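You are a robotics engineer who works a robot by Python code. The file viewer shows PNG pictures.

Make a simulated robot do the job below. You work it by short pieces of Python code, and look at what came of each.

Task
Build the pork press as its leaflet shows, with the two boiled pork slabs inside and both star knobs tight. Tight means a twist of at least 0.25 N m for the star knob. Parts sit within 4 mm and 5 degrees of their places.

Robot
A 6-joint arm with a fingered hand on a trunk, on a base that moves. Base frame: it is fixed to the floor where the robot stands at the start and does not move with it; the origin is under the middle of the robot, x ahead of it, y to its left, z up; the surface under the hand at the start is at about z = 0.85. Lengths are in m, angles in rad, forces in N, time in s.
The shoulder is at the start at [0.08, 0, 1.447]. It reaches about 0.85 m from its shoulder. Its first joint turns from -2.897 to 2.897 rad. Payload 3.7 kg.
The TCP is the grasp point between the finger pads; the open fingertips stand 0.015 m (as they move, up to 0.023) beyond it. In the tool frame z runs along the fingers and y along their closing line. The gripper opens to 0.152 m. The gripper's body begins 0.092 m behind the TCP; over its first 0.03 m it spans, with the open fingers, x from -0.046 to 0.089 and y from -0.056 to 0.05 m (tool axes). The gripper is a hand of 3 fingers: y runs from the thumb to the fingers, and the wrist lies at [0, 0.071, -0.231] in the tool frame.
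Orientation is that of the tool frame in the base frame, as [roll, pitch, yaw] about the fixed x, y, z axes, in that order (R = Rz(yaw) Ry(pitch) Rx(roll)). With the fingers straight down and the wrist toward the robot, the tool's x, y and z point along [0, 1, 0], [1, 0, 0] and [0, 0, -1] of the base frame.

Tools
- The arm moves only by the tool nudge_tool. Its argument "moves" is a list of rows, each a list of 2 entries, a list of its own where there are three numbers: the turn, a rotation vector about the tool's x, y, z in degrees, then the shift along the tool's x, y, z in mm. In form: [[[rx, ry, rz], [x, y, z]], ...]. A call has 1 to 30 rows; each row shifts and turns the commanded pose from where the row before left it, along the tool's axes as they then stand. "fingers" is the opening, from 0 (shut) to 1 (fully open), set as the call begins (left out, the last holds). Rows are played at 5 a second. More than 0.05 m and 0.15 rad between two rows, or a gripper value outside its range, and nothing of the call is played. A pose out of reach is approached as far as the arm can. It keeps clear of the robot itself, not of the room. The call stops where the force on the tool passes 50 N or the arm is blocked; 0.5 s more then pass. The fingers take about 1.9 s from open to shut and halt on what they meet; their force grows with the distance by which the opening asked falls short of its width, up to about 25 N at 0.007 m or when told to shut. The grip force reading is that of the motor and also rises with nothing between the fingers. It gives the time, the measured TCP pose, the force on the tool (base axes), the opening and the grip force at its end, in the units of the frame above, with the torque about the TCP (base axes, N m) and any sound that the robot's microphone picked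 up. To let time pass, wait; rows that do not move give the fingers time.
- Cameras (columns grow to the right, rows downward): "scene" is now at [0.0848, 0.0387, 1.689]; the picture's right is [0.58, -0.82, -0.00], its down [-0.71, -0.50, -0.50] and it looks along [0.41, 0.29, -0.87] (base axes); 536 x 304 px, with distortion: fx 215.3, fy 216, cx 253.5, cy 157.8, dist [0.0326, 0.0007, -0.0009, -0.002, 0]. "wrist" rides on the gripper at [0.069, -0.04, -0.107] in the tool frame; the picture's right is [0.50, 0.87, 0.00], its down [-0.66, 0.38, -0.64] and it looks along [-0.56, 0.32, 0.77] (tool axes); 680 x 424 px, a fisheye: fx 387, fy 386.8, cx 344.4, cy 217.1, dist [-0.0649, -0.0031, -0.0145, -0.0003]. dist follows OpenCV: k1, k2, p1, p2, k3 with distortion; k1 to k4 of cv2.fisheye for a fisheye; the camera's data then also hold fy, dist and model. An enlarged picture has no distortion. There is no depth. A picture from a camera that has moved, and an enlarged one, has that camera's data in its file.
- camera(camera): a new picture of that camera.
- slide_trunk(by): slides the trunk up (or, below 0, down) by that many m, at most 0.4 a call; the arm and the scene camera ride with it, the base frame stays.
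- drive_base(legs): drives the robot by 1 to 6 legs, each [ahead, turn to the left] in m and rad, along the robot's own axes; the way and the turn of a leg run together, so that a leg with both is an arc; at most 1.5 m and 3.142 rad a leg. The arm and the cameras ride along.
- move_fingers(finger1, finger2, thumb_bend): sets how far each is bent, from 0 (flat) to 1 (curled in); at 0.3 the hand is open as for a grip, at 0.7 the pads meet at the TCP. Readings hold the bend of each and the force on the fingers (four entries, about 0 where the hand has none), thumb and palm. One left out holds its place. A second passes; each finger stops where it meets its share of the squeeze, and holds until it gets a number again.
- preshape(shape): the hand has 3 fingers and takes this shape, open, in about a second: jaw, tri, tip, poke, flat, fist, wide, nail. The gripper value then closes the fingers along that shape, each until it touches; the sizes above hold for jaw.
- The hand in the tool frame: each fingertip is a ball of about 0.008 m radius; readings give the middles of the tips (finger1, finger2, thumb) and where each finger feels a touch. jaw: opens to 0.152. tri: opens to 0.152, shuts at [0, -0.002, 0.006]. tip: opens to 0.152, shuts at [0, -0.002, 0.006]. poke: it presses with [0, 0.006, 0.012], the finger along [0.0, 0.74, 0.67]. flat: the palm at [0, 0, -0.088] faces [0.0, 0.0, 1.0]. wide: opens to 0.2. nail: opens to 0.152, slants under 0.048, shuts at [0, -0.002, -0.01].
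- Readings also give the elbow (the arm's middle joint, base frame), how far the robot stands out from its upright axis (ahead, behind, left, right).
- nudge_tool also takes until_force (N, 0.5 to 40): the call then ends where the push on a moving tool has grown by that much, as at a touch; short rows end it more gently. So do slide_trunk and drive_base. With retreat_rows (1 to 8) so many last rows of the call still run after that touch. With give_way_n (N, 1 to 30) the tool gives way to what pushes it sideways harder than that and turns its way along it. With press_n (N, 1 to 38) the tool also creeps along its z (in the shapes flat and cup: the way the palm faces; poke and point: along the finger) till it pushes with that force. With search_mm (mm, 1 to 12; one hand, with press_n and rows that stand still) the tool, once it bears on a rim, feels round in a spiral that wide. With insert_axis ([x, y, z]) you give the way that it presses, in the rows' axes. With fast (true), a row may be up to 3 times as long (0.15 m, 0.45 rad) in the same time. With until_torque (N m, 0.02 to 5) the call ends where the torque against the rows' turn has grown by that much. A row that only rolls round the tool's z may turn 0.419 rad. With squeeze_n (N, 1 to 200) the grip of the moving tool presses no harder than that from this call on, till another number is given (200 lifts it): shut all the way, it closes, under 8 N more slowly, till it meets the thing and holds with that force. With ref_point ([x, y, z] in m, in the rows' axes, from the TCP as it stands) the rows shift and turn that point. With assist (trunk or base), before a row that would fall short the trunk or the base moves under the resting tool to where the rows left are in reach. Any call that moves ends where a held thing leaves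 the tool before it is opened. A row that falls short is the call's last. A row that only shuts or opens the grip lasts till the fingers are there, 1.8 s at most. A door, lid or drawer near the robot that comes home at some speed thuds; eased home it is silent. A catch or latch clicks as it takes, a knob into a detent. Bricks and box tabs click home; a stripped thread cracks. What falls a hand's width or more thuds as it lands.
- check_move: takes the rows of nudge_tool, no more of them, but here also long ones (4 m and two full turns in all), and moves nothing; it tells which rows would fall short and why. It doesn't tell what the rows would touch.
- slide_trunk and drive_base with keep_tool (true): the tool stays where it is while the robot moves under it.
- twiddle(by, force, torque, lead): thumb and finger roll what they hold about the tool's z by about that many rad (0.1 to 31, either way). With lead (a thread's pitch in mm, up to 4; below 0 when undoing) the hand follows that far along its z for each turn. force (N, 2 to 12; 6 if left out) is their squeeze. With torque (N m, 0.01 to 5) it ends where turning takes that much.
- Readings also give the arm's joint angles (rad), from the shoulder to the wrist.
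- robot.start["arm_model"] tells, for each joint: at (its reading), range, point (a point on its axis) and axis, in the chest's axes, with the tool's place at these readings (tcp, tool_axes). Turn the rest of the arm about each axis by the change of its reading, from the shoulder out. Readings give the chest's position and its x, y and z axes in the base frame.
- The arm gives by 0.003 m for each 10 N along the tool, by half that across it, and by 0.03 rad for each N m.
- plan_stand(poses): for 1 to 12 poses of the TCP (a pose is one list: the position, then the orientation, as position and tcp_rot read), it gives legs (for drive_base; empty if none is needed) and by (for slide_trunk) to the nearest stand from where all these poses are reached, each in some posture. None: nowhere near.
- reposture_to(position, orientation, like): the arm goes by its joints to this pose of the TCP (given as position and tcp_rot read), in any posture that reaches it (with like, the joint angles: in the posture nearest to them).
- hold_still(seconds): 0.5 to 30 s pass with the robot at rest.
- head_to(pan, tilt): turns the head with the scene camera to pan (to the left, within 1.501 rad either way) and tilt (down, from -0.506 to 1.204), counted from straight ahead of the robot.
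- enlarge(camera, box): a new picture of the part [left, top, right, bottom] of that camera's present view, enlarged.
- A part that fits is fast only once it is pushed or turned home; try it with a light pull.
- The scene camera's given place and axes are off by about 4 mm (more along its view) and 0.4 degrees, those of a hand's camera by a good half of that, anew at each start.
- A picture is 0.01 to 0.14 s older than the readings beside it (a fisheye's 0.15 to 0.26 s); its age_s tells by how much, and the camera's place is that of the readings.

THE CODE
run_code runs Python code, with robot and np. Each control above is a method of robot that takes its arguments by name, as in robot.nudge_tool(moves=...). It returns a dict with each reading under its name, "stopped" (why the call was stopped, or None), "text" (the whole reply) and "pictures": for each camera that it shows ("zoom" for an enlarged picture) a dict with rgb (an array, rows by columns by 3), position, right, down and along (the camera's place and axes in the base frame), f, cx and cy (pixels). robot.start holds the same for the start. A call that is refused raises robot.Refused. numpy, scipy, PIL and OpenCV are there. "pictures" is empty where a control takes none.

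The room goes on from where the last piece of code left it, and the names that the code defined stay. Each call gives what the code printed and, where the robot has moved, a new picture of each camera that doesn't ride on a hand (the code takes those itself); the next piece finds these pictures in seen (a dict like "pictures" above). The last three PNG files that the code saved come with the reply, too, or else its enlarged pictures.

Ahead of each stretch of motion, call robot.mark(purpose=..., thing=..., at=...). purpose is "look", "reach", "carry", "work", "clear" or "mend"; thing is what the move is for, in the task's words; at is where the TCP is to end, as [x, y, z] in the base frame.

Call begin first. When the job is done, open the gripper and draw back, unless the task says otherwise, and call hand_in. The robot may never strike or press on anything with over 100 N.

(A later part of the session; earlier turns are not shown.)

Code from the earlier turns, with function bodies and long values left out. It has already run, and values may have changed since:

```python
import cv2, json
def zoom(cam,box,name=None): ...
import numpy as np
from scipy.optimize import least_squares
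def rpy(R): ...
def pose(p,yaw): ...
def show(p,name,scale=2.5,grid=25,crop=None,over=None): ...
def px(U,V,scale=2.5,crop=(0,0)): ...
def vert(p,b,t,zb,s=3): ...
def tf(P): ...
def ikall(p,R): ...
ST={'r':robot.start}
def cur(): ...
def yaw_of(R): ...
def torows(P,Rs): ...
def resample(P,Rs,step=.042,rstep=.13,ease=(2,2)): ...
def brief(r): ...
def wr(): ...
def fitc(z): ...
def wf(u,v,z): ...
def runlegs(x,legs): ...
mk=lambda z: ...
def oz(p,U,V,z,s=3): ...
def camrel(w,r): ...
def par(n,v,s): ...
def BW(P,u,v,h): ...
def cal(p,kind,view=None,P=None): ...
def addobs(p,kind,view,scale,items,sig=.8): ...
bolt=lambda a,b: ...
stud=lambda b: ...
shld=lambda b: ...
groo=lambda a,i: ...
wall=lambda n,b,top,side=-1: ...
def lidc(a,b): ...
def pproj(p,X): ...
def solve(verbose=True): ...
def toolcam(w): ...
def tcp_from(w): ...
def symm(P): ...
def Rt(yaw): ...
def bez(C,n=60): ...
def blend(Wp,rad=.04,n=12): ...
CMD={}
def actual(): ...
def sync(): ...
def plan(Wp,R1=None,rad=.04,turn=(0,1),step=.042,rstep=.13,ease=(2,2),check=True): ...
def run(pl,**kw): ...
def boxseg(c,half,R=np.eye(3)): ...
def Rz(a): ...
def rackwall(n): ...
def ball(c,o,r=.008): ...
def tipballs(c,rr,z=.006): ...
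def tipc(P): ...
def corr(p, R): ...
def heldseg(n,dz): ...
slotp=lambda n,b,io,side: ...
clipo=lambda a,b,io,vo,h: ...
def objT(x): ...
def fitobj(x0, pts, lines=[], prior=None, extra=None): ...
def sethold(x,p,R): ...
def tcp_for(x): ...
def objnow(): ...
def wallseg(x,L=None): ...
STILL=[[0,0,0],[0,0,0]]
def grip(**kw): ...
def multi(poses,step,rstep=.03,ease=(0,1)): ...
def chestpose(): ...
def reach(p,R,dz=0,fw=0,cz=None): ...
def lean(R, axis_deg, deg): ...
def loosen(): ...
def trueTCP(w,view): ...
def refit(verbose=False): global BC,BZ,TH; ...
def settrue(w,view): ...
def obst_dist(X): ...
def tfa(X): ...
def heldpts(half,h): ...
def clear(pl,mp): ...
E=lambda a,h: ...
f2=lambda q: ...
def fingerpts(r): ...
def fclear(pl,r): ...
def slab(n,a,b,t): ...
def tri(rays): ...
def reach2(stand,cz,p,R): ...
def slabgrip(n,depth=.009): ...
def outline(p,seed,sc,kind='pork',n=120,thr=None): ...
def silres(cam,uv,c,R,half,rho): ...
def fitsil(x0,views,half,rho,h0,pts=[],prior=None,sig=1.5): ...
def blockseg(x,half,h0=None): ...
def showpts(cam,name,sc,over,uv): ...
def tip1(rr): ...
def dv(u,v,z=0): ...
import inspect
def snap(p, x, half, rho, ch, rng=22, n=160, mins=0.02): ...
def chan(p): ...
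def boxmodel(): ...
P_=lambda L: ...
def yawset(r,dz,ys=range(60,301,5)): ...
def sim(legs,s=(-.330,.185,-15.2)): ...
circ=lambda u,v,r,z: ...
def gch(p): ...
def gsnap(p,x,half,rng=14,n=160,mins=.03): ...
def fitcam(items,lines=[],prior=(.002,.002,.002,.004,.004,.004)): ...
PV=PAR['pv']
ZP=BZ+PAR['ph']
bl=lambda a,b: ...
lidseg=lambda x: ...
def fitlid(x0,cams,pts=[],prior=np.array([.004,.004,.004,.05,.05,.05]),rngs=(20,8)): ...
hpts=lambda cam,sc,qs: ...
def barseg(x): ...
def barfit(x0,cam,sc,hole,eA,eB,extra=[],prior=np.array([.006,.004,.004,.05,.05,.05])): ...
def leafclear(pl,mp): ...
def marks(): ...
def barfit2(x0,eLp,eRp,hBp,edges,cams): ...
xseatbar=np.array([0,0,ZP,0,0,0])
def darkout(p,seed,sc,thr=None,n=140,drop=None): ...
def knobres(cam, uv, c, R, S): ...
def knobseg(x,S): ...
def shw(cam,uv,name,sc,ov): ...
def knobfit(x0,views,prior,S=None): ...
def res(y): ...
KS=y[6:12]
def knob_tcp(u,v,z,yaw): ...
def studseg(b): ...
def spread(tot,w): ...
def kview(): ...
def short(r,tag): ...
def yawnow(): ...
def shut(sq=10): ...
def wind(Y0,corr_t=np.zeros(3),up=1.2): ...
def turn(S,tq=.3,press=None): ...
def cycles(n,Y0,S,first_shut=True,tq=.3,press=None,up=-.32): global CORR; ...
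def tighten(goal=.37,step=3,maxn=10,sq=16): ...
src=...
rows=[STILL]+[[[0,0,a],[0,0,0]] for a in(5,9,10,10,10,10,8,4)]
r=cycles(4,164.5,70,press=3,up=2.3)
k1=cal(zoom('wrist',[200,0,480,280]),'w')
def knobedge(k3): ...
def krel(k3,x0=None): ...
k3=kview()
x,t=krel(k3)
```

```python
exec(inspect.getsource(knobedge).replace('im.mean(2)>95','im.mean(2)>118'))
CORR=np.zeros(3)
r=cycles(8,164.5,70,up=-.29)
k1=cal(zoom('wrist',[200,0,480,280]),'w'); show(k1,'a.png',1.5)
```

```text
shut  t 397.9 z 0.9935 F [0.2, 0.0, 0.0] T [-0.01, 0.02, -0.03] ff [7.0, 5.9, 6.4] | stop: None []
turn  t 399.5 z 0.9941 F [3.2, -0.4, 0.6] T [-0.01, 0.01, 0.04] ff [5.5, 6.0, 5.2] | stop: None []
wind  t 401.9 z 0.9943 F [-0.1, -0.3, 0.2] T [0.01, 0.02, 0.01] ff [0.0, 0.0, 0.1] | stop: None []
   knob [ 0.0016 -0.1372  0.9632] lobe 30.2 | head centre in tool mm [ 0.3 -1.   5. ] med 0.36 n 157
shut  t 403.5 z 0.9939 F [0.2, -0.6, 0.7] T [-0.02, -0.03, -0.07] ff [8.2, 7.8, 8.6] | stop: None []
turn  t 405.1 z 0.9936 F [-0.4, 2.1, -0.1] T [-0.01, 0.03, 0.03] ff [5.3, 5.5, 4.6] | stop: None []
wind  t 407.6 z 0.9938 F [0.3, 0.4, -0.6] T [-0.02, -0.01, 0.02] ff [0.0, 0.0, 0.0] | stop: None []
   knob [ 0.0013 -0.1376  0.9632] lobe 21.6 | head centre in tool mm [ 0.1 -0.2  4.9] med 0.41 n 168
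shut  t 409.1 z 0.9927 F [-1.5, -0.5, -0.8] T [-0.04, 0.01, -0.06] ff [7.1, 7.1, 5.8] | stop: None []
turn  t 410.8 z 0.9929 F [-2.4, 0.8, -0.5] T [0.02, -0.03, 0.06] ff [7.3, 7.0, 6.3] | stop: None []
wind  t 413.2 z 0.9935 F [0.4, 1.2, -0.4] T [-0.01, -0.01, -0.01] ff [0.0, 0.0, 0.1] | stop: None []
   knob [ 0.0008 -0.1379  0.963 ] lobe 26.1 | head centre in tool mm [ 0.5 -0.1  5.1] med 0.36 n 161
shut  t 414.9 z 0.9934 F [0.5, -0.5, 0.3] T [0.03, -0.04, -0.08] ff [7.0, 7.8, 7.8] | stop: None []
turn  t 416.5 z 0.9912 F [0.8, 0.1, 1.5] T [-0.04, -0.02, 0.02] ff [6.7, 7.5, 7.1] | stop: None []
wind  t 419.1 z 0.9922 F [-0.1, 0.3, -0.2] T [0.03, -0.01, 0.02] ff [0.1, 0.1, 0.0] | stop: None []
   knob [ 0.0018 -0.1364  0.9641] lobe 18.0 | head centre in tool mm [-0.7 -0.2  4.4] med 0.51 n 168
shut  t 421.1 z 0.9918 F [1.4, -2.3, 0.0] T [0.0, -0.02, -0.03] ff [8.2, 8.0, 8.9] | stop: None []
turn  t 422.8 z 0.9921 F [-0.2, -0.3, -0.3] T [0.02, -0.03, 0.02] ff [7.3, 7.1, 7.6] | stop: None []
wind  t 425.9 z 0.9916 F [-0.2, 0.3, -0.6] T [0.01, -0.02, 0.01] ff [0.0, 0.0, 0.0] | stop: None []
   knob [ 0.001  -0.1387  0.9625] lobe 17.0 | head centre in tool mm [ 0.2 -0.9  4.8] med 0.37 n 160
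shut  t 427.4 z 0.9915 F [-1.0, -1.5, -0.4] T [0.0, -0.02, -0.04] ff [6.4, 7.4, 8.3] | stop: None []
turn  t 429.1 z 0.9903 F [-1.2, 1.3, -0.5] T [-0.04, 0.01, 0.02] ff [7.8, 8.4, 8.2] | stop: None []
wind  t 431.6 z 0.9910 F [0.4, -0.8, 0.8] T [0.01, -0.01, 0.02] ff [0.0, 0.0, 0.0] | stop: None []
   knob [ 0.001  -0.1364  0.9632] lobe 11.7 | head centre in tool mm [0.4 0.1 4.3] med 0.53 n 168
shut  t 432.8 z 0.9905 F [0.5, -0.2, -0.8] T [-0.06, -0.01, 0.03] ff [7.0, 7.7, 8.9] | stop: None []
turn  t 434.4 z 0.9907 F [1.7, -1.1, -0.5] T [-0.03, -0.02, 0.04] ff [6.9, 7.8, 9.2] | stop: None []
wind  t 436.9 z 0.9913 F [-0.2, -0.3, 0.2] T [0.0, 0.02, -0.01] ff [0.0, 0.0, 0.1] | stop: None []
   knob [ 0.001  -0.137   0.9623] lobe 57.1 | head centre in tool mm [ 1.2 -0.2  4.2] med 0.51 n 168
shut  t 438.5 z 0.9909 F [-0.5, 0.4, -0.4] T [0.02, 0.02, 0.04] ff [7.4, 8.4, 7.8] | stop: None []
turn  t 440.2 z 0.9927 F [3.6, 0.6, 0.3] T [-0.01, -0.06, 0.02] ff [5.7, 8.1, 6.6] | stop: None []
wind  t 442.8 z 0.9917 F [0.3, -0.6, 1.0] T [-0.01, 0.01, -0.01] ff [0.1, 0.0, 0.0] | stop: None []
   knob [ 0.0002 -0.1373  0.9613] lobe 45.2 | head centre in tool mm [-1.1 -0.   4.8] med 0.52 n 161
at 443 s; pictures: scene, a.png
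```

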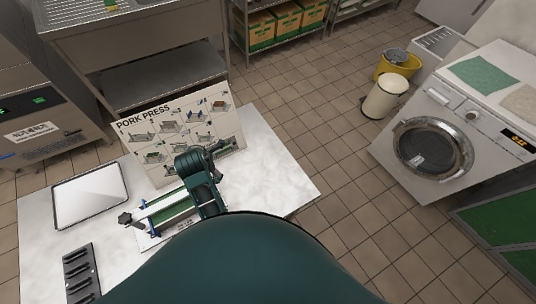

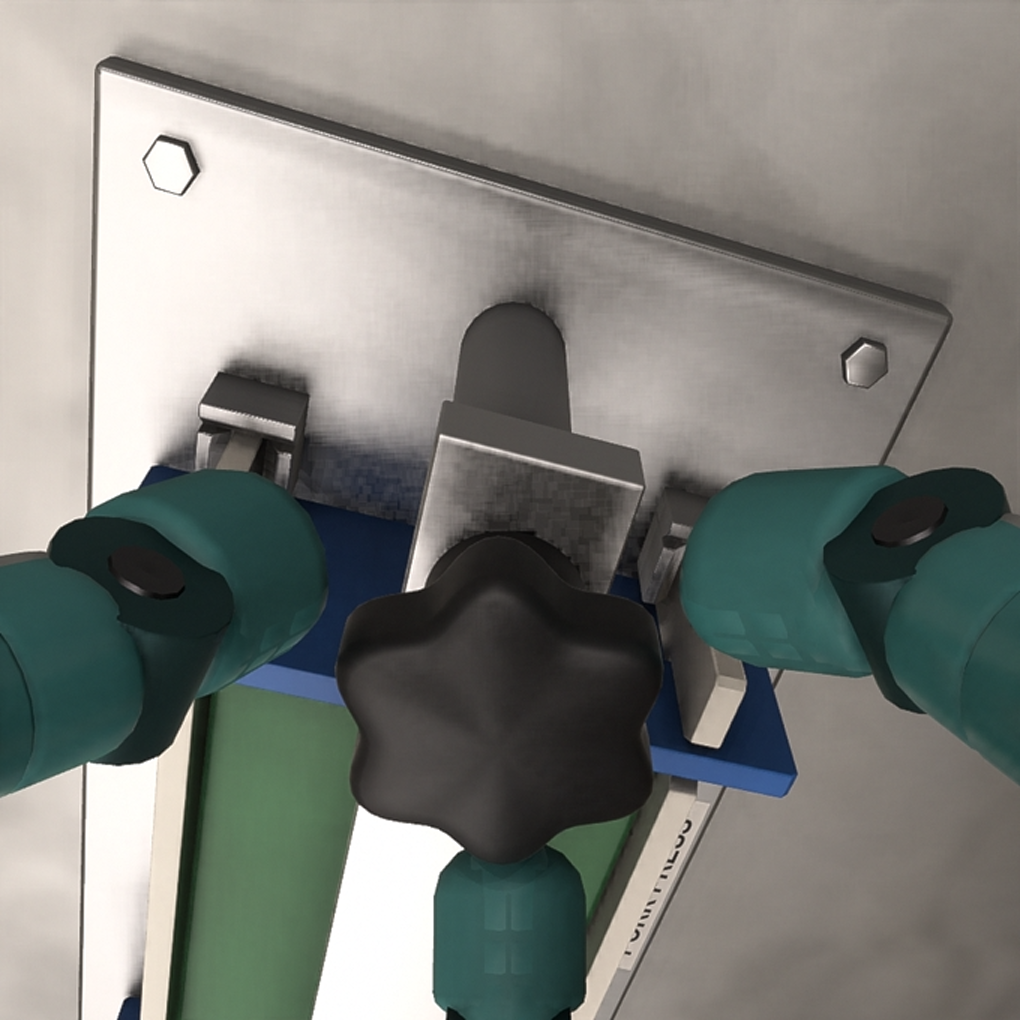

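```python
def shut(sq=10): return short(robot.nudge_tool(moves=[STILL]*4,fingers=0.0,squeeze_n=sq),'shut ')
r=cycles(11,164.5,70,up=-.29)
k1=cal(zoom('wrist',[200,0,480,280]),'w'); show(k1,'a.png',1.5); print(yawnow())
```

```text
shut  t 444.3 z 0.9918 F [0.6, 0.4, -0.1] T [0.02, -0.04, 0.0] ff [5.0, 7.0, 7.1] | stop: None []
turn  t 445.9 z 0.9920 F [0.8, -0.6, 1.6] T [0.02, 0.01, 0.03] ff [6.5, 7.8, 7.8] | stop: None []
wind  t 448.3 z 0.9907 F [0.4, 0.3, -0.4] T [0.01, 0.01, 0.03] ff [0.0, 0.0, 0.0] | stop: None []
   knob [ 0.0007 -0.1371  0.9616] lobe 39.3 | head centre in tool mm [-0.1 -0.7  4.4] med 0.41 n 167
shut  t 450.2 z 0.9904 F [1.1, -0.8, 0.1] T [0.01, -0.03, -0.02] ff [7.6, 9.0, 10.8] | stop: None []
turn  t 451.9 z 0.9905 F [1.8, 2.4, 0.3] T [-0.01, -0.02, 0.04] ff [6.2, 7.5, 7.4] | stop: None []
wind  t 454.4 z 0.9908 F [-0.3, 0.8, 0.2] T [0.01, -0.03, -0.02] ff [0.0, 0.1, 0.0] | stop: None []
   knob [-0.0002 -0.1378  0.9608] lobe 28.4 | head centre in tool mm [-0.1 -0.4  4.6] med 0.37 n 164
shut  t 455.8 z 0.9904 F [1.0, 0.4, -0.3] T [0.01, -0.01, -0.04] ff [7.0, 9.6, 11.0] | stop: None []
turn  t 457.5 z 0.9913 F [0.8, -0.1, 0.2] T [-0.03, 0.01, 0.04] ff [8.1, 9.0, 10.6] | stop: None []
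wind  t 459.9 z 0.9917 F [0.4, -0.6, -0.9] T [-0.02, -0.02, -0.01] ff [0.0, 0.0, 0.0] | stop: None []
   knob [ 0.0019 -0.1368  0.9613] lobe 22.8 | head centre in tool mm [ 1.  -1.2  4.5] med 0.39 n 156
shut  t 461.5 z 0.9911 F [-0.3, -1.0, -0.4] T [-0.03, -0.02, -0.06] ff [7.8, 6.7, 7.3] | stop: None []
turn  t 463.2 z 0.9908 F [0.9, 2.6, 0.1] T [0.02, 0.01, 0.05] ff [5.0, 5.4, 4.0] | stop: None []
wind  t 465.7 z 0.9909 F [0.0, 0.7, 0.5] T [-0.01, 0.0, -0.01] ff [0.1, 0.0, 0.0] | stop: None []
   knob [ 0.0003 -0.1378  0.9599] lobe 22.6 | head centre in tool mm [0.5 0.4 4. ] med 0.45 n 157
shut  t 467.8 z 0.9889 F [-0.9, -0.2, 0.2] T [0.0, 0.01, -0.08] ff [7.4, 6.6, 7.7] | stop: None []
turn  t 469.6 z 0.9900 F [1.0, -0.4, 0.1] T [-0.03, -0.05, 0.01] ff [6.5, 6.8, 7.3] | stop: None []
wind  t 472.6 z 0.9905 F [1.0, -0.6, -0.3] T [-0.02, -0.05, -0.02] ff [0.0, 0.1, 0.1] | stop: None []
   knob [ 0.0003 -0.1367  0.9599] lobe 23.6 | head centre in tool mm [0.9 0.2 5.1] med 0.38 n 148
shut  t 475.0 z 0.9900 F [-1.4, -1.5, 0.3] T [-0.02, -0.02, -0.02] ff [8.8, 7.5, 7.5] | stop: None []
turn  t 476.5 z 0.9905 F [-0.2, -1.5, -1.5] T [0.04, 0.01, 0.05] ff [6.9, 6.6, 6.8] | stop: None []
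wind  t 479.6 z 0.9904 F [0.3, 0.3, -0.1] T [0.0, 0.0, 0.04] ff [0.0, 0.0, 0.1] | stop: None []
   knob [ 0.0001 -0.1367  0.9588] lobe 19.5 | head centre in tool mm [0.2 0.6 5.4] med 0.41 n 156
shut  t 481.3 z 0.9902 F [-1.8, 0.3, 0.1] T [0.02, 0.02, -0.07] ff [7.0, 6.0, 5.0] | stop: None []
turn  t 483.0 z 0.9896 F [-2.6, -0.1, -0.5] T [0.02, -0.01, 0.02] ff [6.5, 5.9, 5.8] | stop: None []
wind  t 485.5 z 0.9893 F [0.6, 1.0, 0.6] T [0.01, 0.02, 0.03] ff [0.1, 0.1, 0.0] | stop: None []
   knob [-0.0001 -0.1368  0.9614] lobe 24.8 | head centre in tool mm [ 0.8 -0.   3.9] med 0.43 n 165
shut  t 487.7 z 0.9890 F [0.6, -0.1, 0.0] T [0.01, -0.01, -0.02] ff [7.9, 7.5, 7.1] | stop: None []
turn  t 489.3 z 0.9893 F [-0.7, 0.6, -2.0] T [0.01, 0.04, 0.01] ff [6.6, 6.5, 6.1] | stop: None []
wind  t 492.4 z 0.9900 F [0.3, 0.7, 0.3] T [-0.01, 0.0, -0.02] ff [0.1, 0.1, 0.1] | stop: None []
   knob [-0.0005 -0.1366  0.9601] lobe 18.6 | head centre in tool mm [ 0.7 -0.   5.3] med 0.36 n 149
shut  t 494.7 z 0.9899 F [-0.4, -0.2, 0.8] T [0.03, 0.0, -0.01] ff [6.0, 5.0, 4.9] | stop: None []
turn  t 496.3 z 0.9898 F [-1.2, -0.4, -2.2] T [-0.01, 0.03, 0.03] ff [6.7, 6.6, 5.3] | stop: None []
wind  t 499.5 z 0.9898 F [-0.1, 0.3, 0.3] T [-0.01, 0.02, 0.02] ff [0.0, 0.1, 0.0] | stop: None []
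   knob [ 0.0003 -0.1358  0.9586] lobe 23.7 | head centre in tool mm [0.6 0.3 6.1] med 0.40 n 143
shut  t 501.2 z 0.9894 F [0.1, 0.0, 0.1] T [0.01, 0.03, -0.03] ff [7.6, 7.5, 7.7] | stop: None []
turn  t 502.9 z 0.9898 F [0.2, -0.3, 0.2] T [0.04, 0.02, 0.05] ff [5.5, 5.5, 4.6] | stop: None []
wind  t 505.4 z 0.9880 F [-1.1, 0.2, 0.1] T [0.03, 0.0, -0.02] ff [0.0, 0.0, 0.1] | stop: None []
   knob [ 0.0014 -0.1372  0.9595] lobe 23.0 | head centre in tool mm [-0.4 -0.   4.3] med 0.46 n 166
shut  t 507.2 z 0.9878 F [-0.8, 1.0, -1.1] T [0.03, 0.0, -0.06] ff [6.4, 7.5, 5.5] | stop: None []
turn  t 508.8 z 0.9893 F [-1.7, 1.8, 0.3] T [-0.03, 0.02, 0.15] ff [7.9, 7.0, 5.1] | stop: None []
94.41207341417405
at 509 s; pictures: scene, a.png
```

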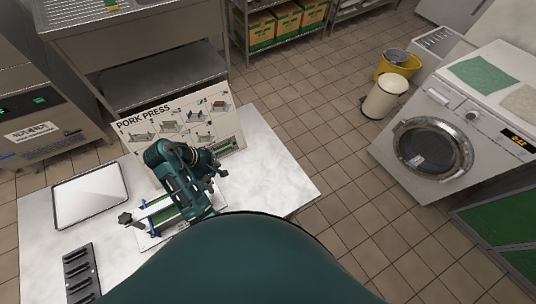

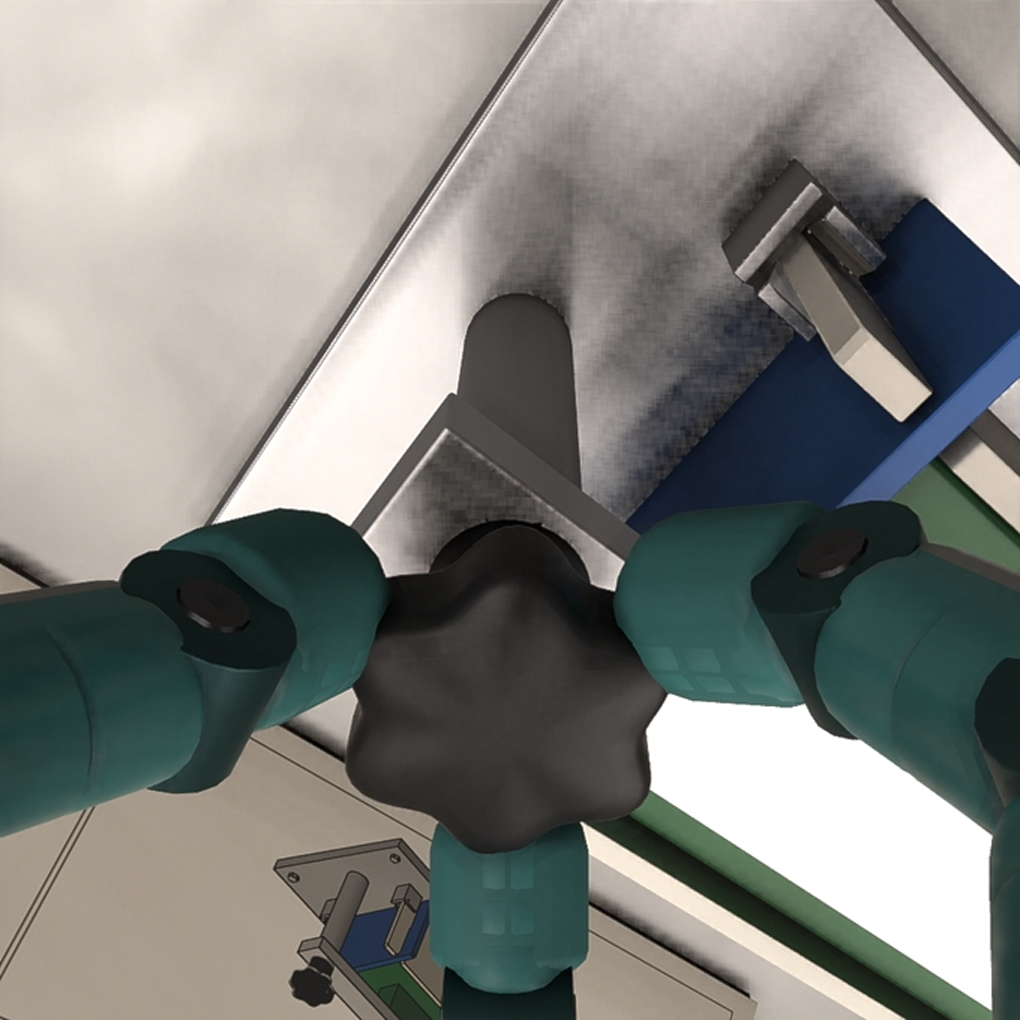

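```python
r=wind(155,np.zeros(3),0); k3=kview(); x,t=krel(k3)
shut(16)
r=short(robot.nudge_tool(moves=[[[0,0,3],[0,0,0]]]*17,until_torque=.33),'slow ')
k3=kview(); x,t=krel(k3); print(yawnow())
```

```text
wind  t 511.2 z 0.9907 F [0.8, -0.3, 0.5] T [-0.01, 0.0, -0.03] ff [0.0, 0.1, 0.1] | stop: None []
   knob [ 0.0008 -0.1373  0.9596] lobe 34.1 | head centre in tool mm [0.9 0.2 4.9] med 0.39 n 168
shut  t 512.8 z 0.9898 F [-0.5, 1.3, 0.2] T [-0.01, -0.01, -0.02] ff [9.2, 9.6, 9.9] | stop: None []
slow  t 515.6 z 0.9895 F [0.0, -0.7, -0.3] T [-0.03, -0.05, 0.16] ff [14.5, 13.3, 15.0] | stop: stopped in row 6: the torque grew by the amount asked; the commanded p []
   knob [ 0.0013 -0.1364  0.9595] lobe 19.3 | head centre in tool mm [0.8 0.1 4.7] med 0.53 n 137
139.5598213469105
at 516 s; pictures: scene, 751_zoom.png, 755_zoom.png
```

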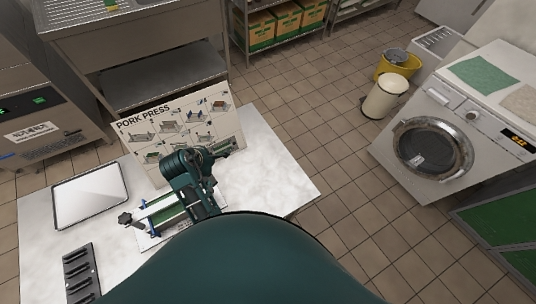

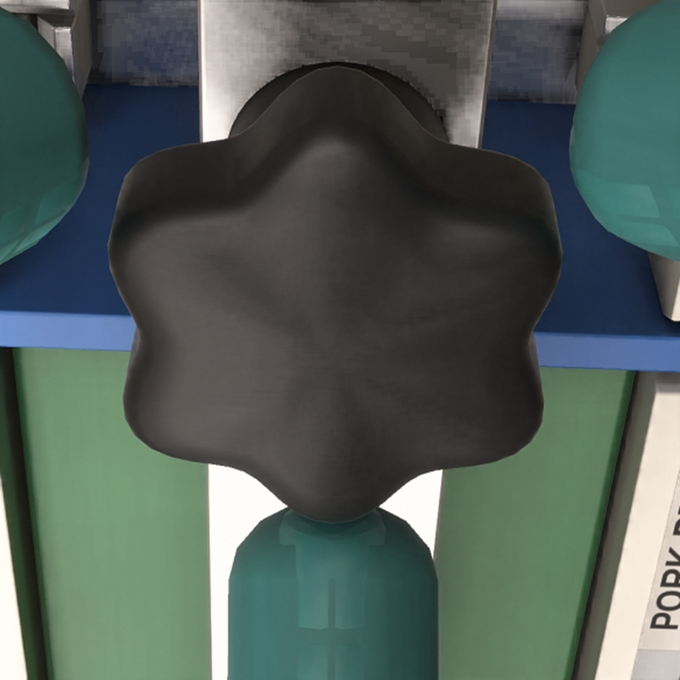

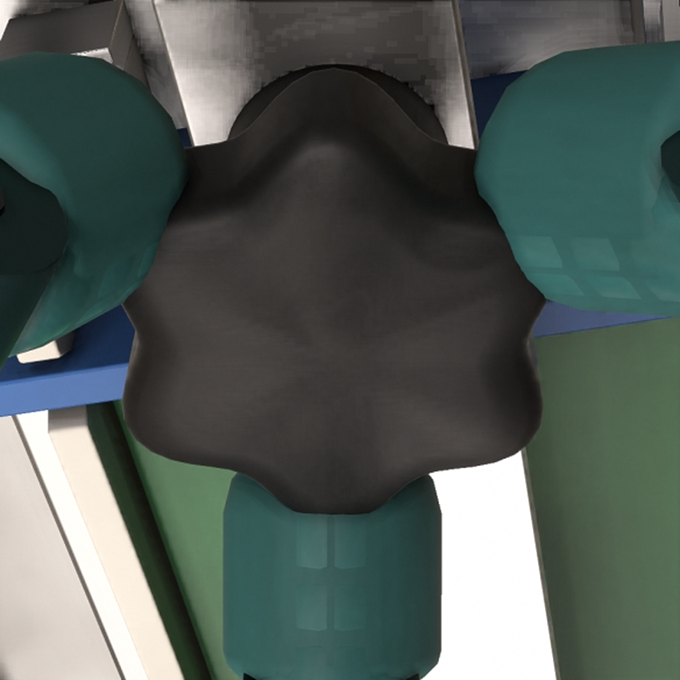

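```python
r=tighten(goal=.40,step=3,maxn=6)
```

```text
tight t 516.5 z 0.9895 F [0.2, -0.9, 0.5] T [0.0, -0.02, 0.37] ff [14.6, 13.4, 15.2] | stop: None []
   knob [ 0.0003 -0.1374  0.9596] lobe 18.4 | head centre in tool mm [0.8 0.1 4.6] med 0.60 n 136
   yaw 137.0
tight t 517.5 z 0.9895 F [0.4, 0.2, 0.5] T [-0.01, -0.01, 0.38] ff [14.6, 13.2, 15.5] | stop: None []
   knob [ 0.0001 -0.1373  0.9601] lobe 15.8 | head centre in tool mm [0.9 0.1 4.5] med 0.74 n 134
   yaw 133.9
tight t 518.4 z 0.9895 F [0.6, -0.8, -0.1] T [-0.03, 0.04, 0.47] ff [15.1, 13.5, 15.2] | stop: None []
   knob [-0.     -0.1372  0.9592] lobe 13.5 | head centre in tool mm [0.7 0.3 4.8] med 0.63 n 132
   yaw 130.9
at 518 s; pictures: scene, 758_zoom.png, 761_zoom.png, 764_zoom.png
```

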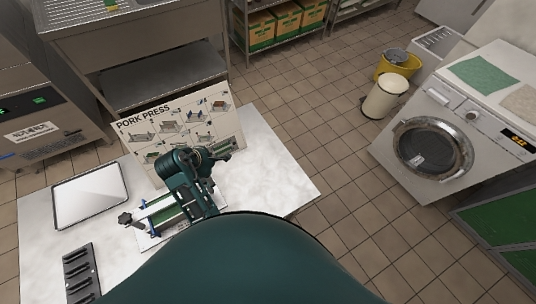

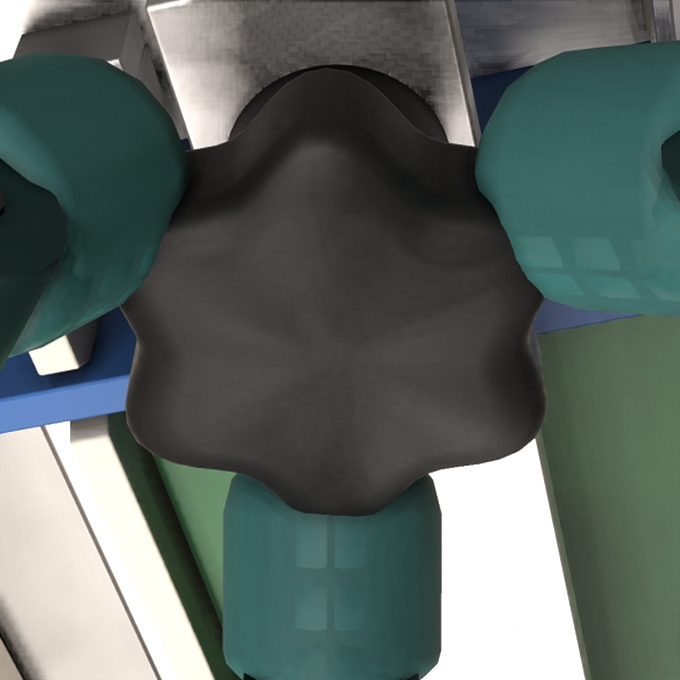

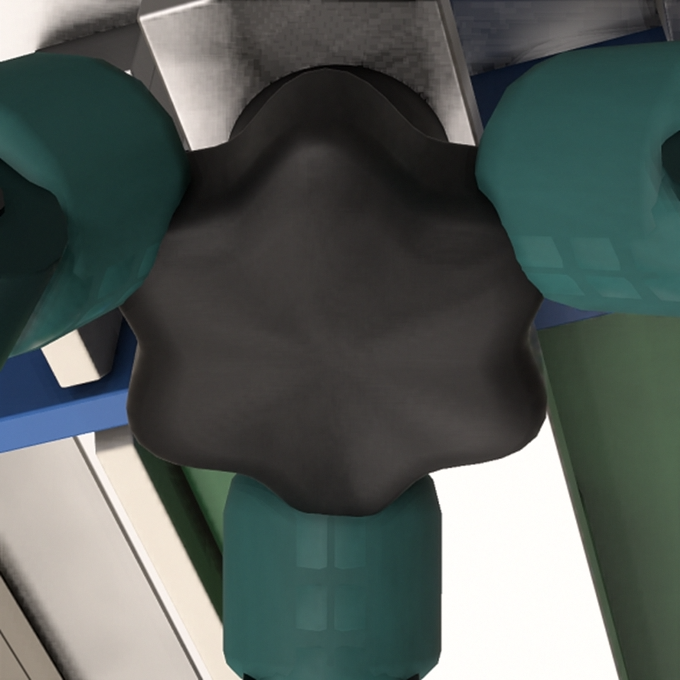

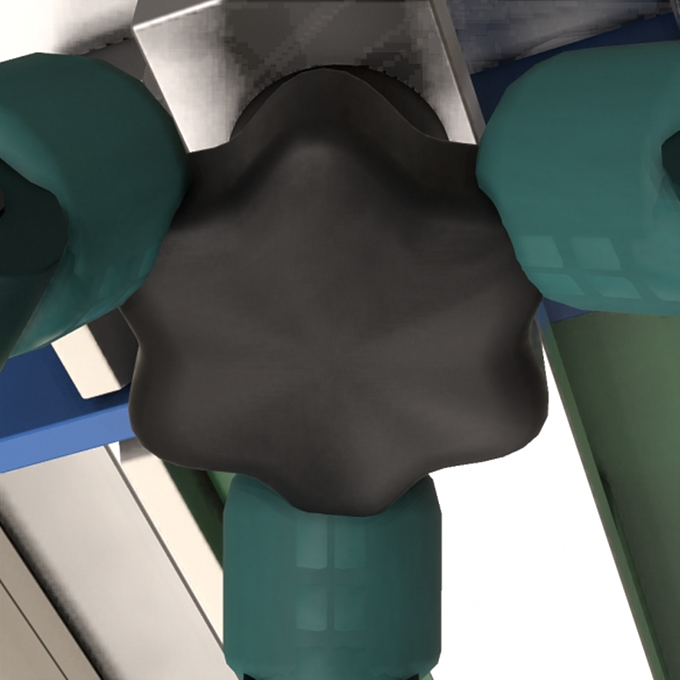

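```python
pe=wf(-.085,-.29,1.04)
robot.mark(purpose='clear',thing='second star knob',at=[float(x) for x in pe])
sync()
pl=plan([CMD['p']+[0,0,.05],pe],Rt(125),rad=.03,turn=(.3,1),step=.04,ease=(2,2))
pl['rows']=[STILL]+pl['rows']
if 'every row is in reach' in robot.check_move(moves=pl['rows'])['text']:
    r=run(pl,fingers=0.7)
    zs=cal(zoom('scene',[115,165,235,255]),'s','v7')
    ov=barseg(xseatbar)+knobseg([0,PV,ZP+.012,0,0,np.radians(48.2)],KS)+knobseg([0,-PV,ZP+.012,0,0,np.radians(13.5)],KS)+boxmodel()
    show(zs,'a.png',2.2); show(zs,'b.png',2.2,over=ov)
    wz=cal(zoom('wrist',[260,170,520,400]),'w'); show(wz,'c.png',1.6)
```

```text
8 rows: every row is in reach
t 522.2 stop: None | p [0.5162 0.105  1.0383] yaw 129.1 zax [-0.0017  0.0084 -1.    ] | F [-0.2, -1.0, -0.8] T [0.03, -0.02, 0.01] gap 0.1033 grip 0.1
   q [-0.054, 0.087, 0.0, 2.279, -0.318, -1.73, -2.786] chest [0.1452, 0.2935, 1.4457] ff [0.0, 0.0, 0.0, 0.0, 0.0, 0.1]
    joints allow a turn about the tool's z of: [0.698, -0.175]
   true uvz [-0.0866 -0.2897  1.0398] yaw 124.29 | minus cmd mm [-1.623   0.3052 -0.207 ] deg [ 0.45 -0.01 -0.71]
at 522 s; pictures: scene, a.png, b.png, c.png
```

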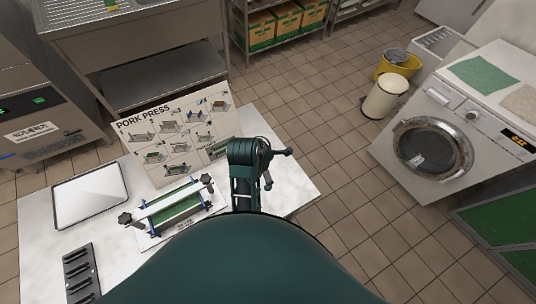

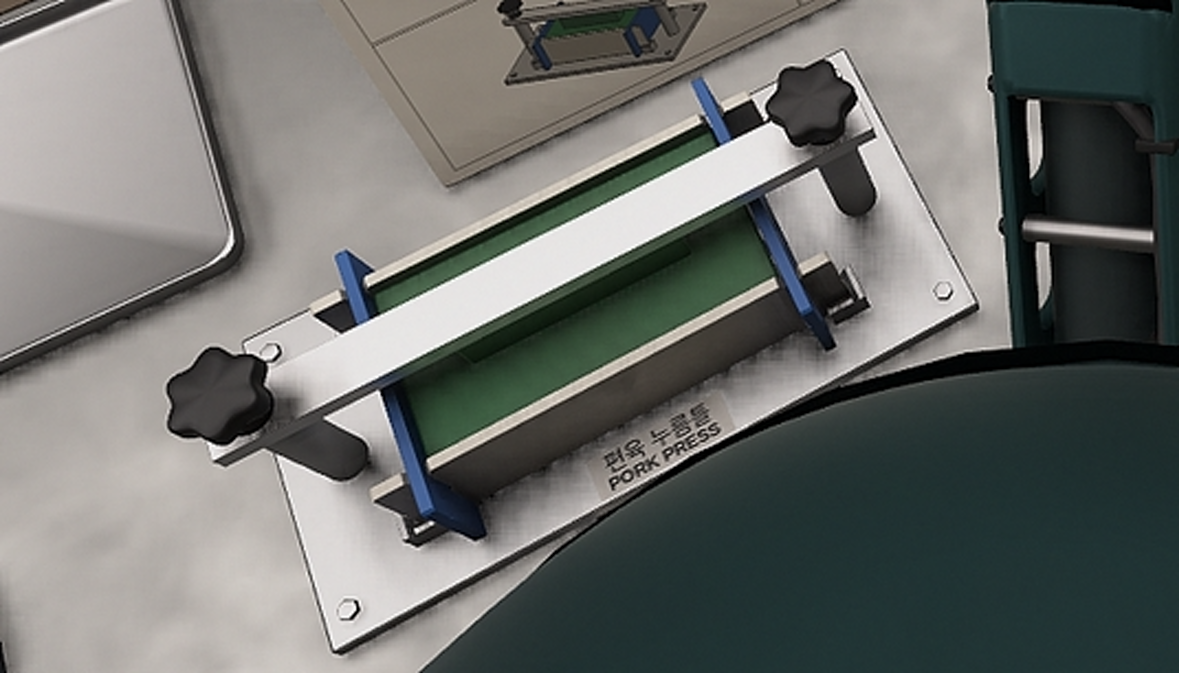

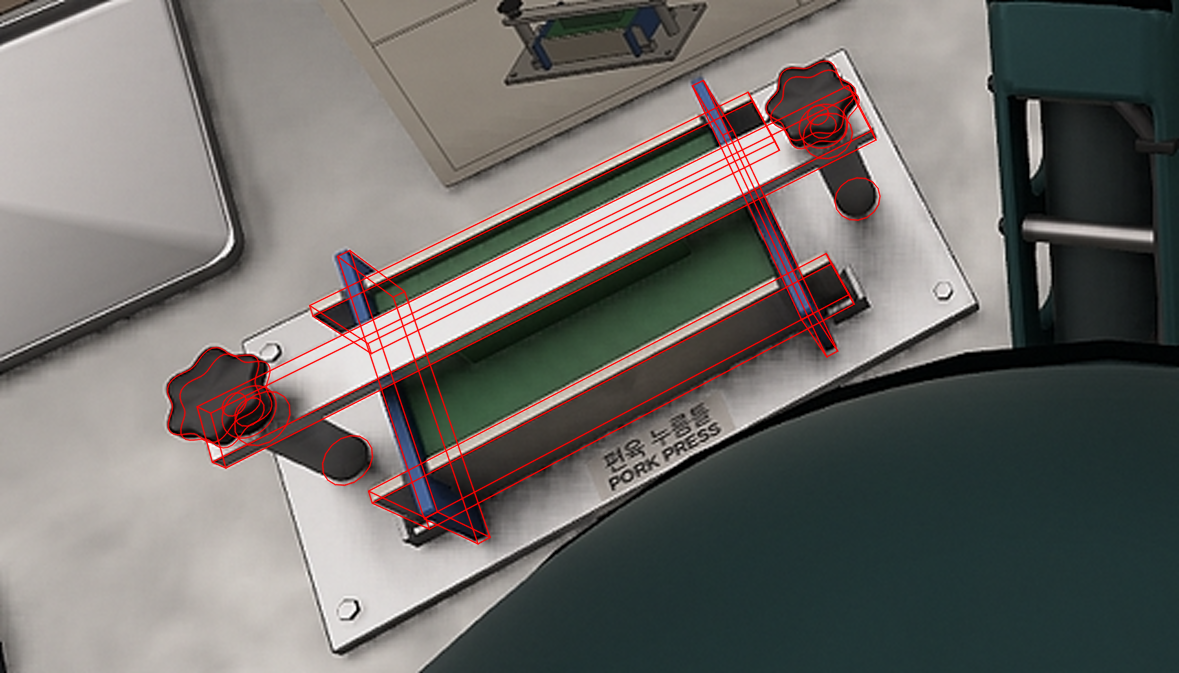

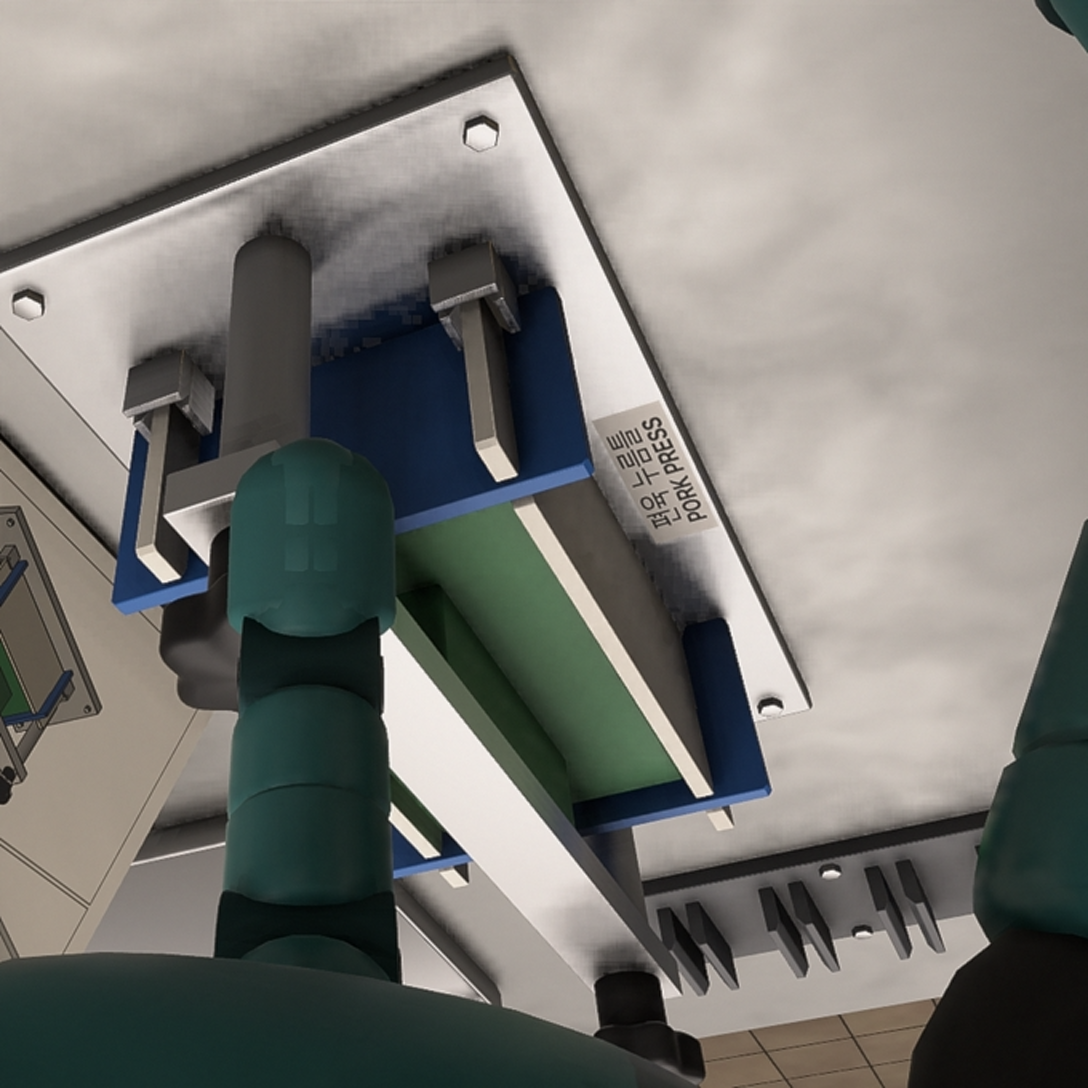

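Request:
hand_in()

```text
Handed in.
```

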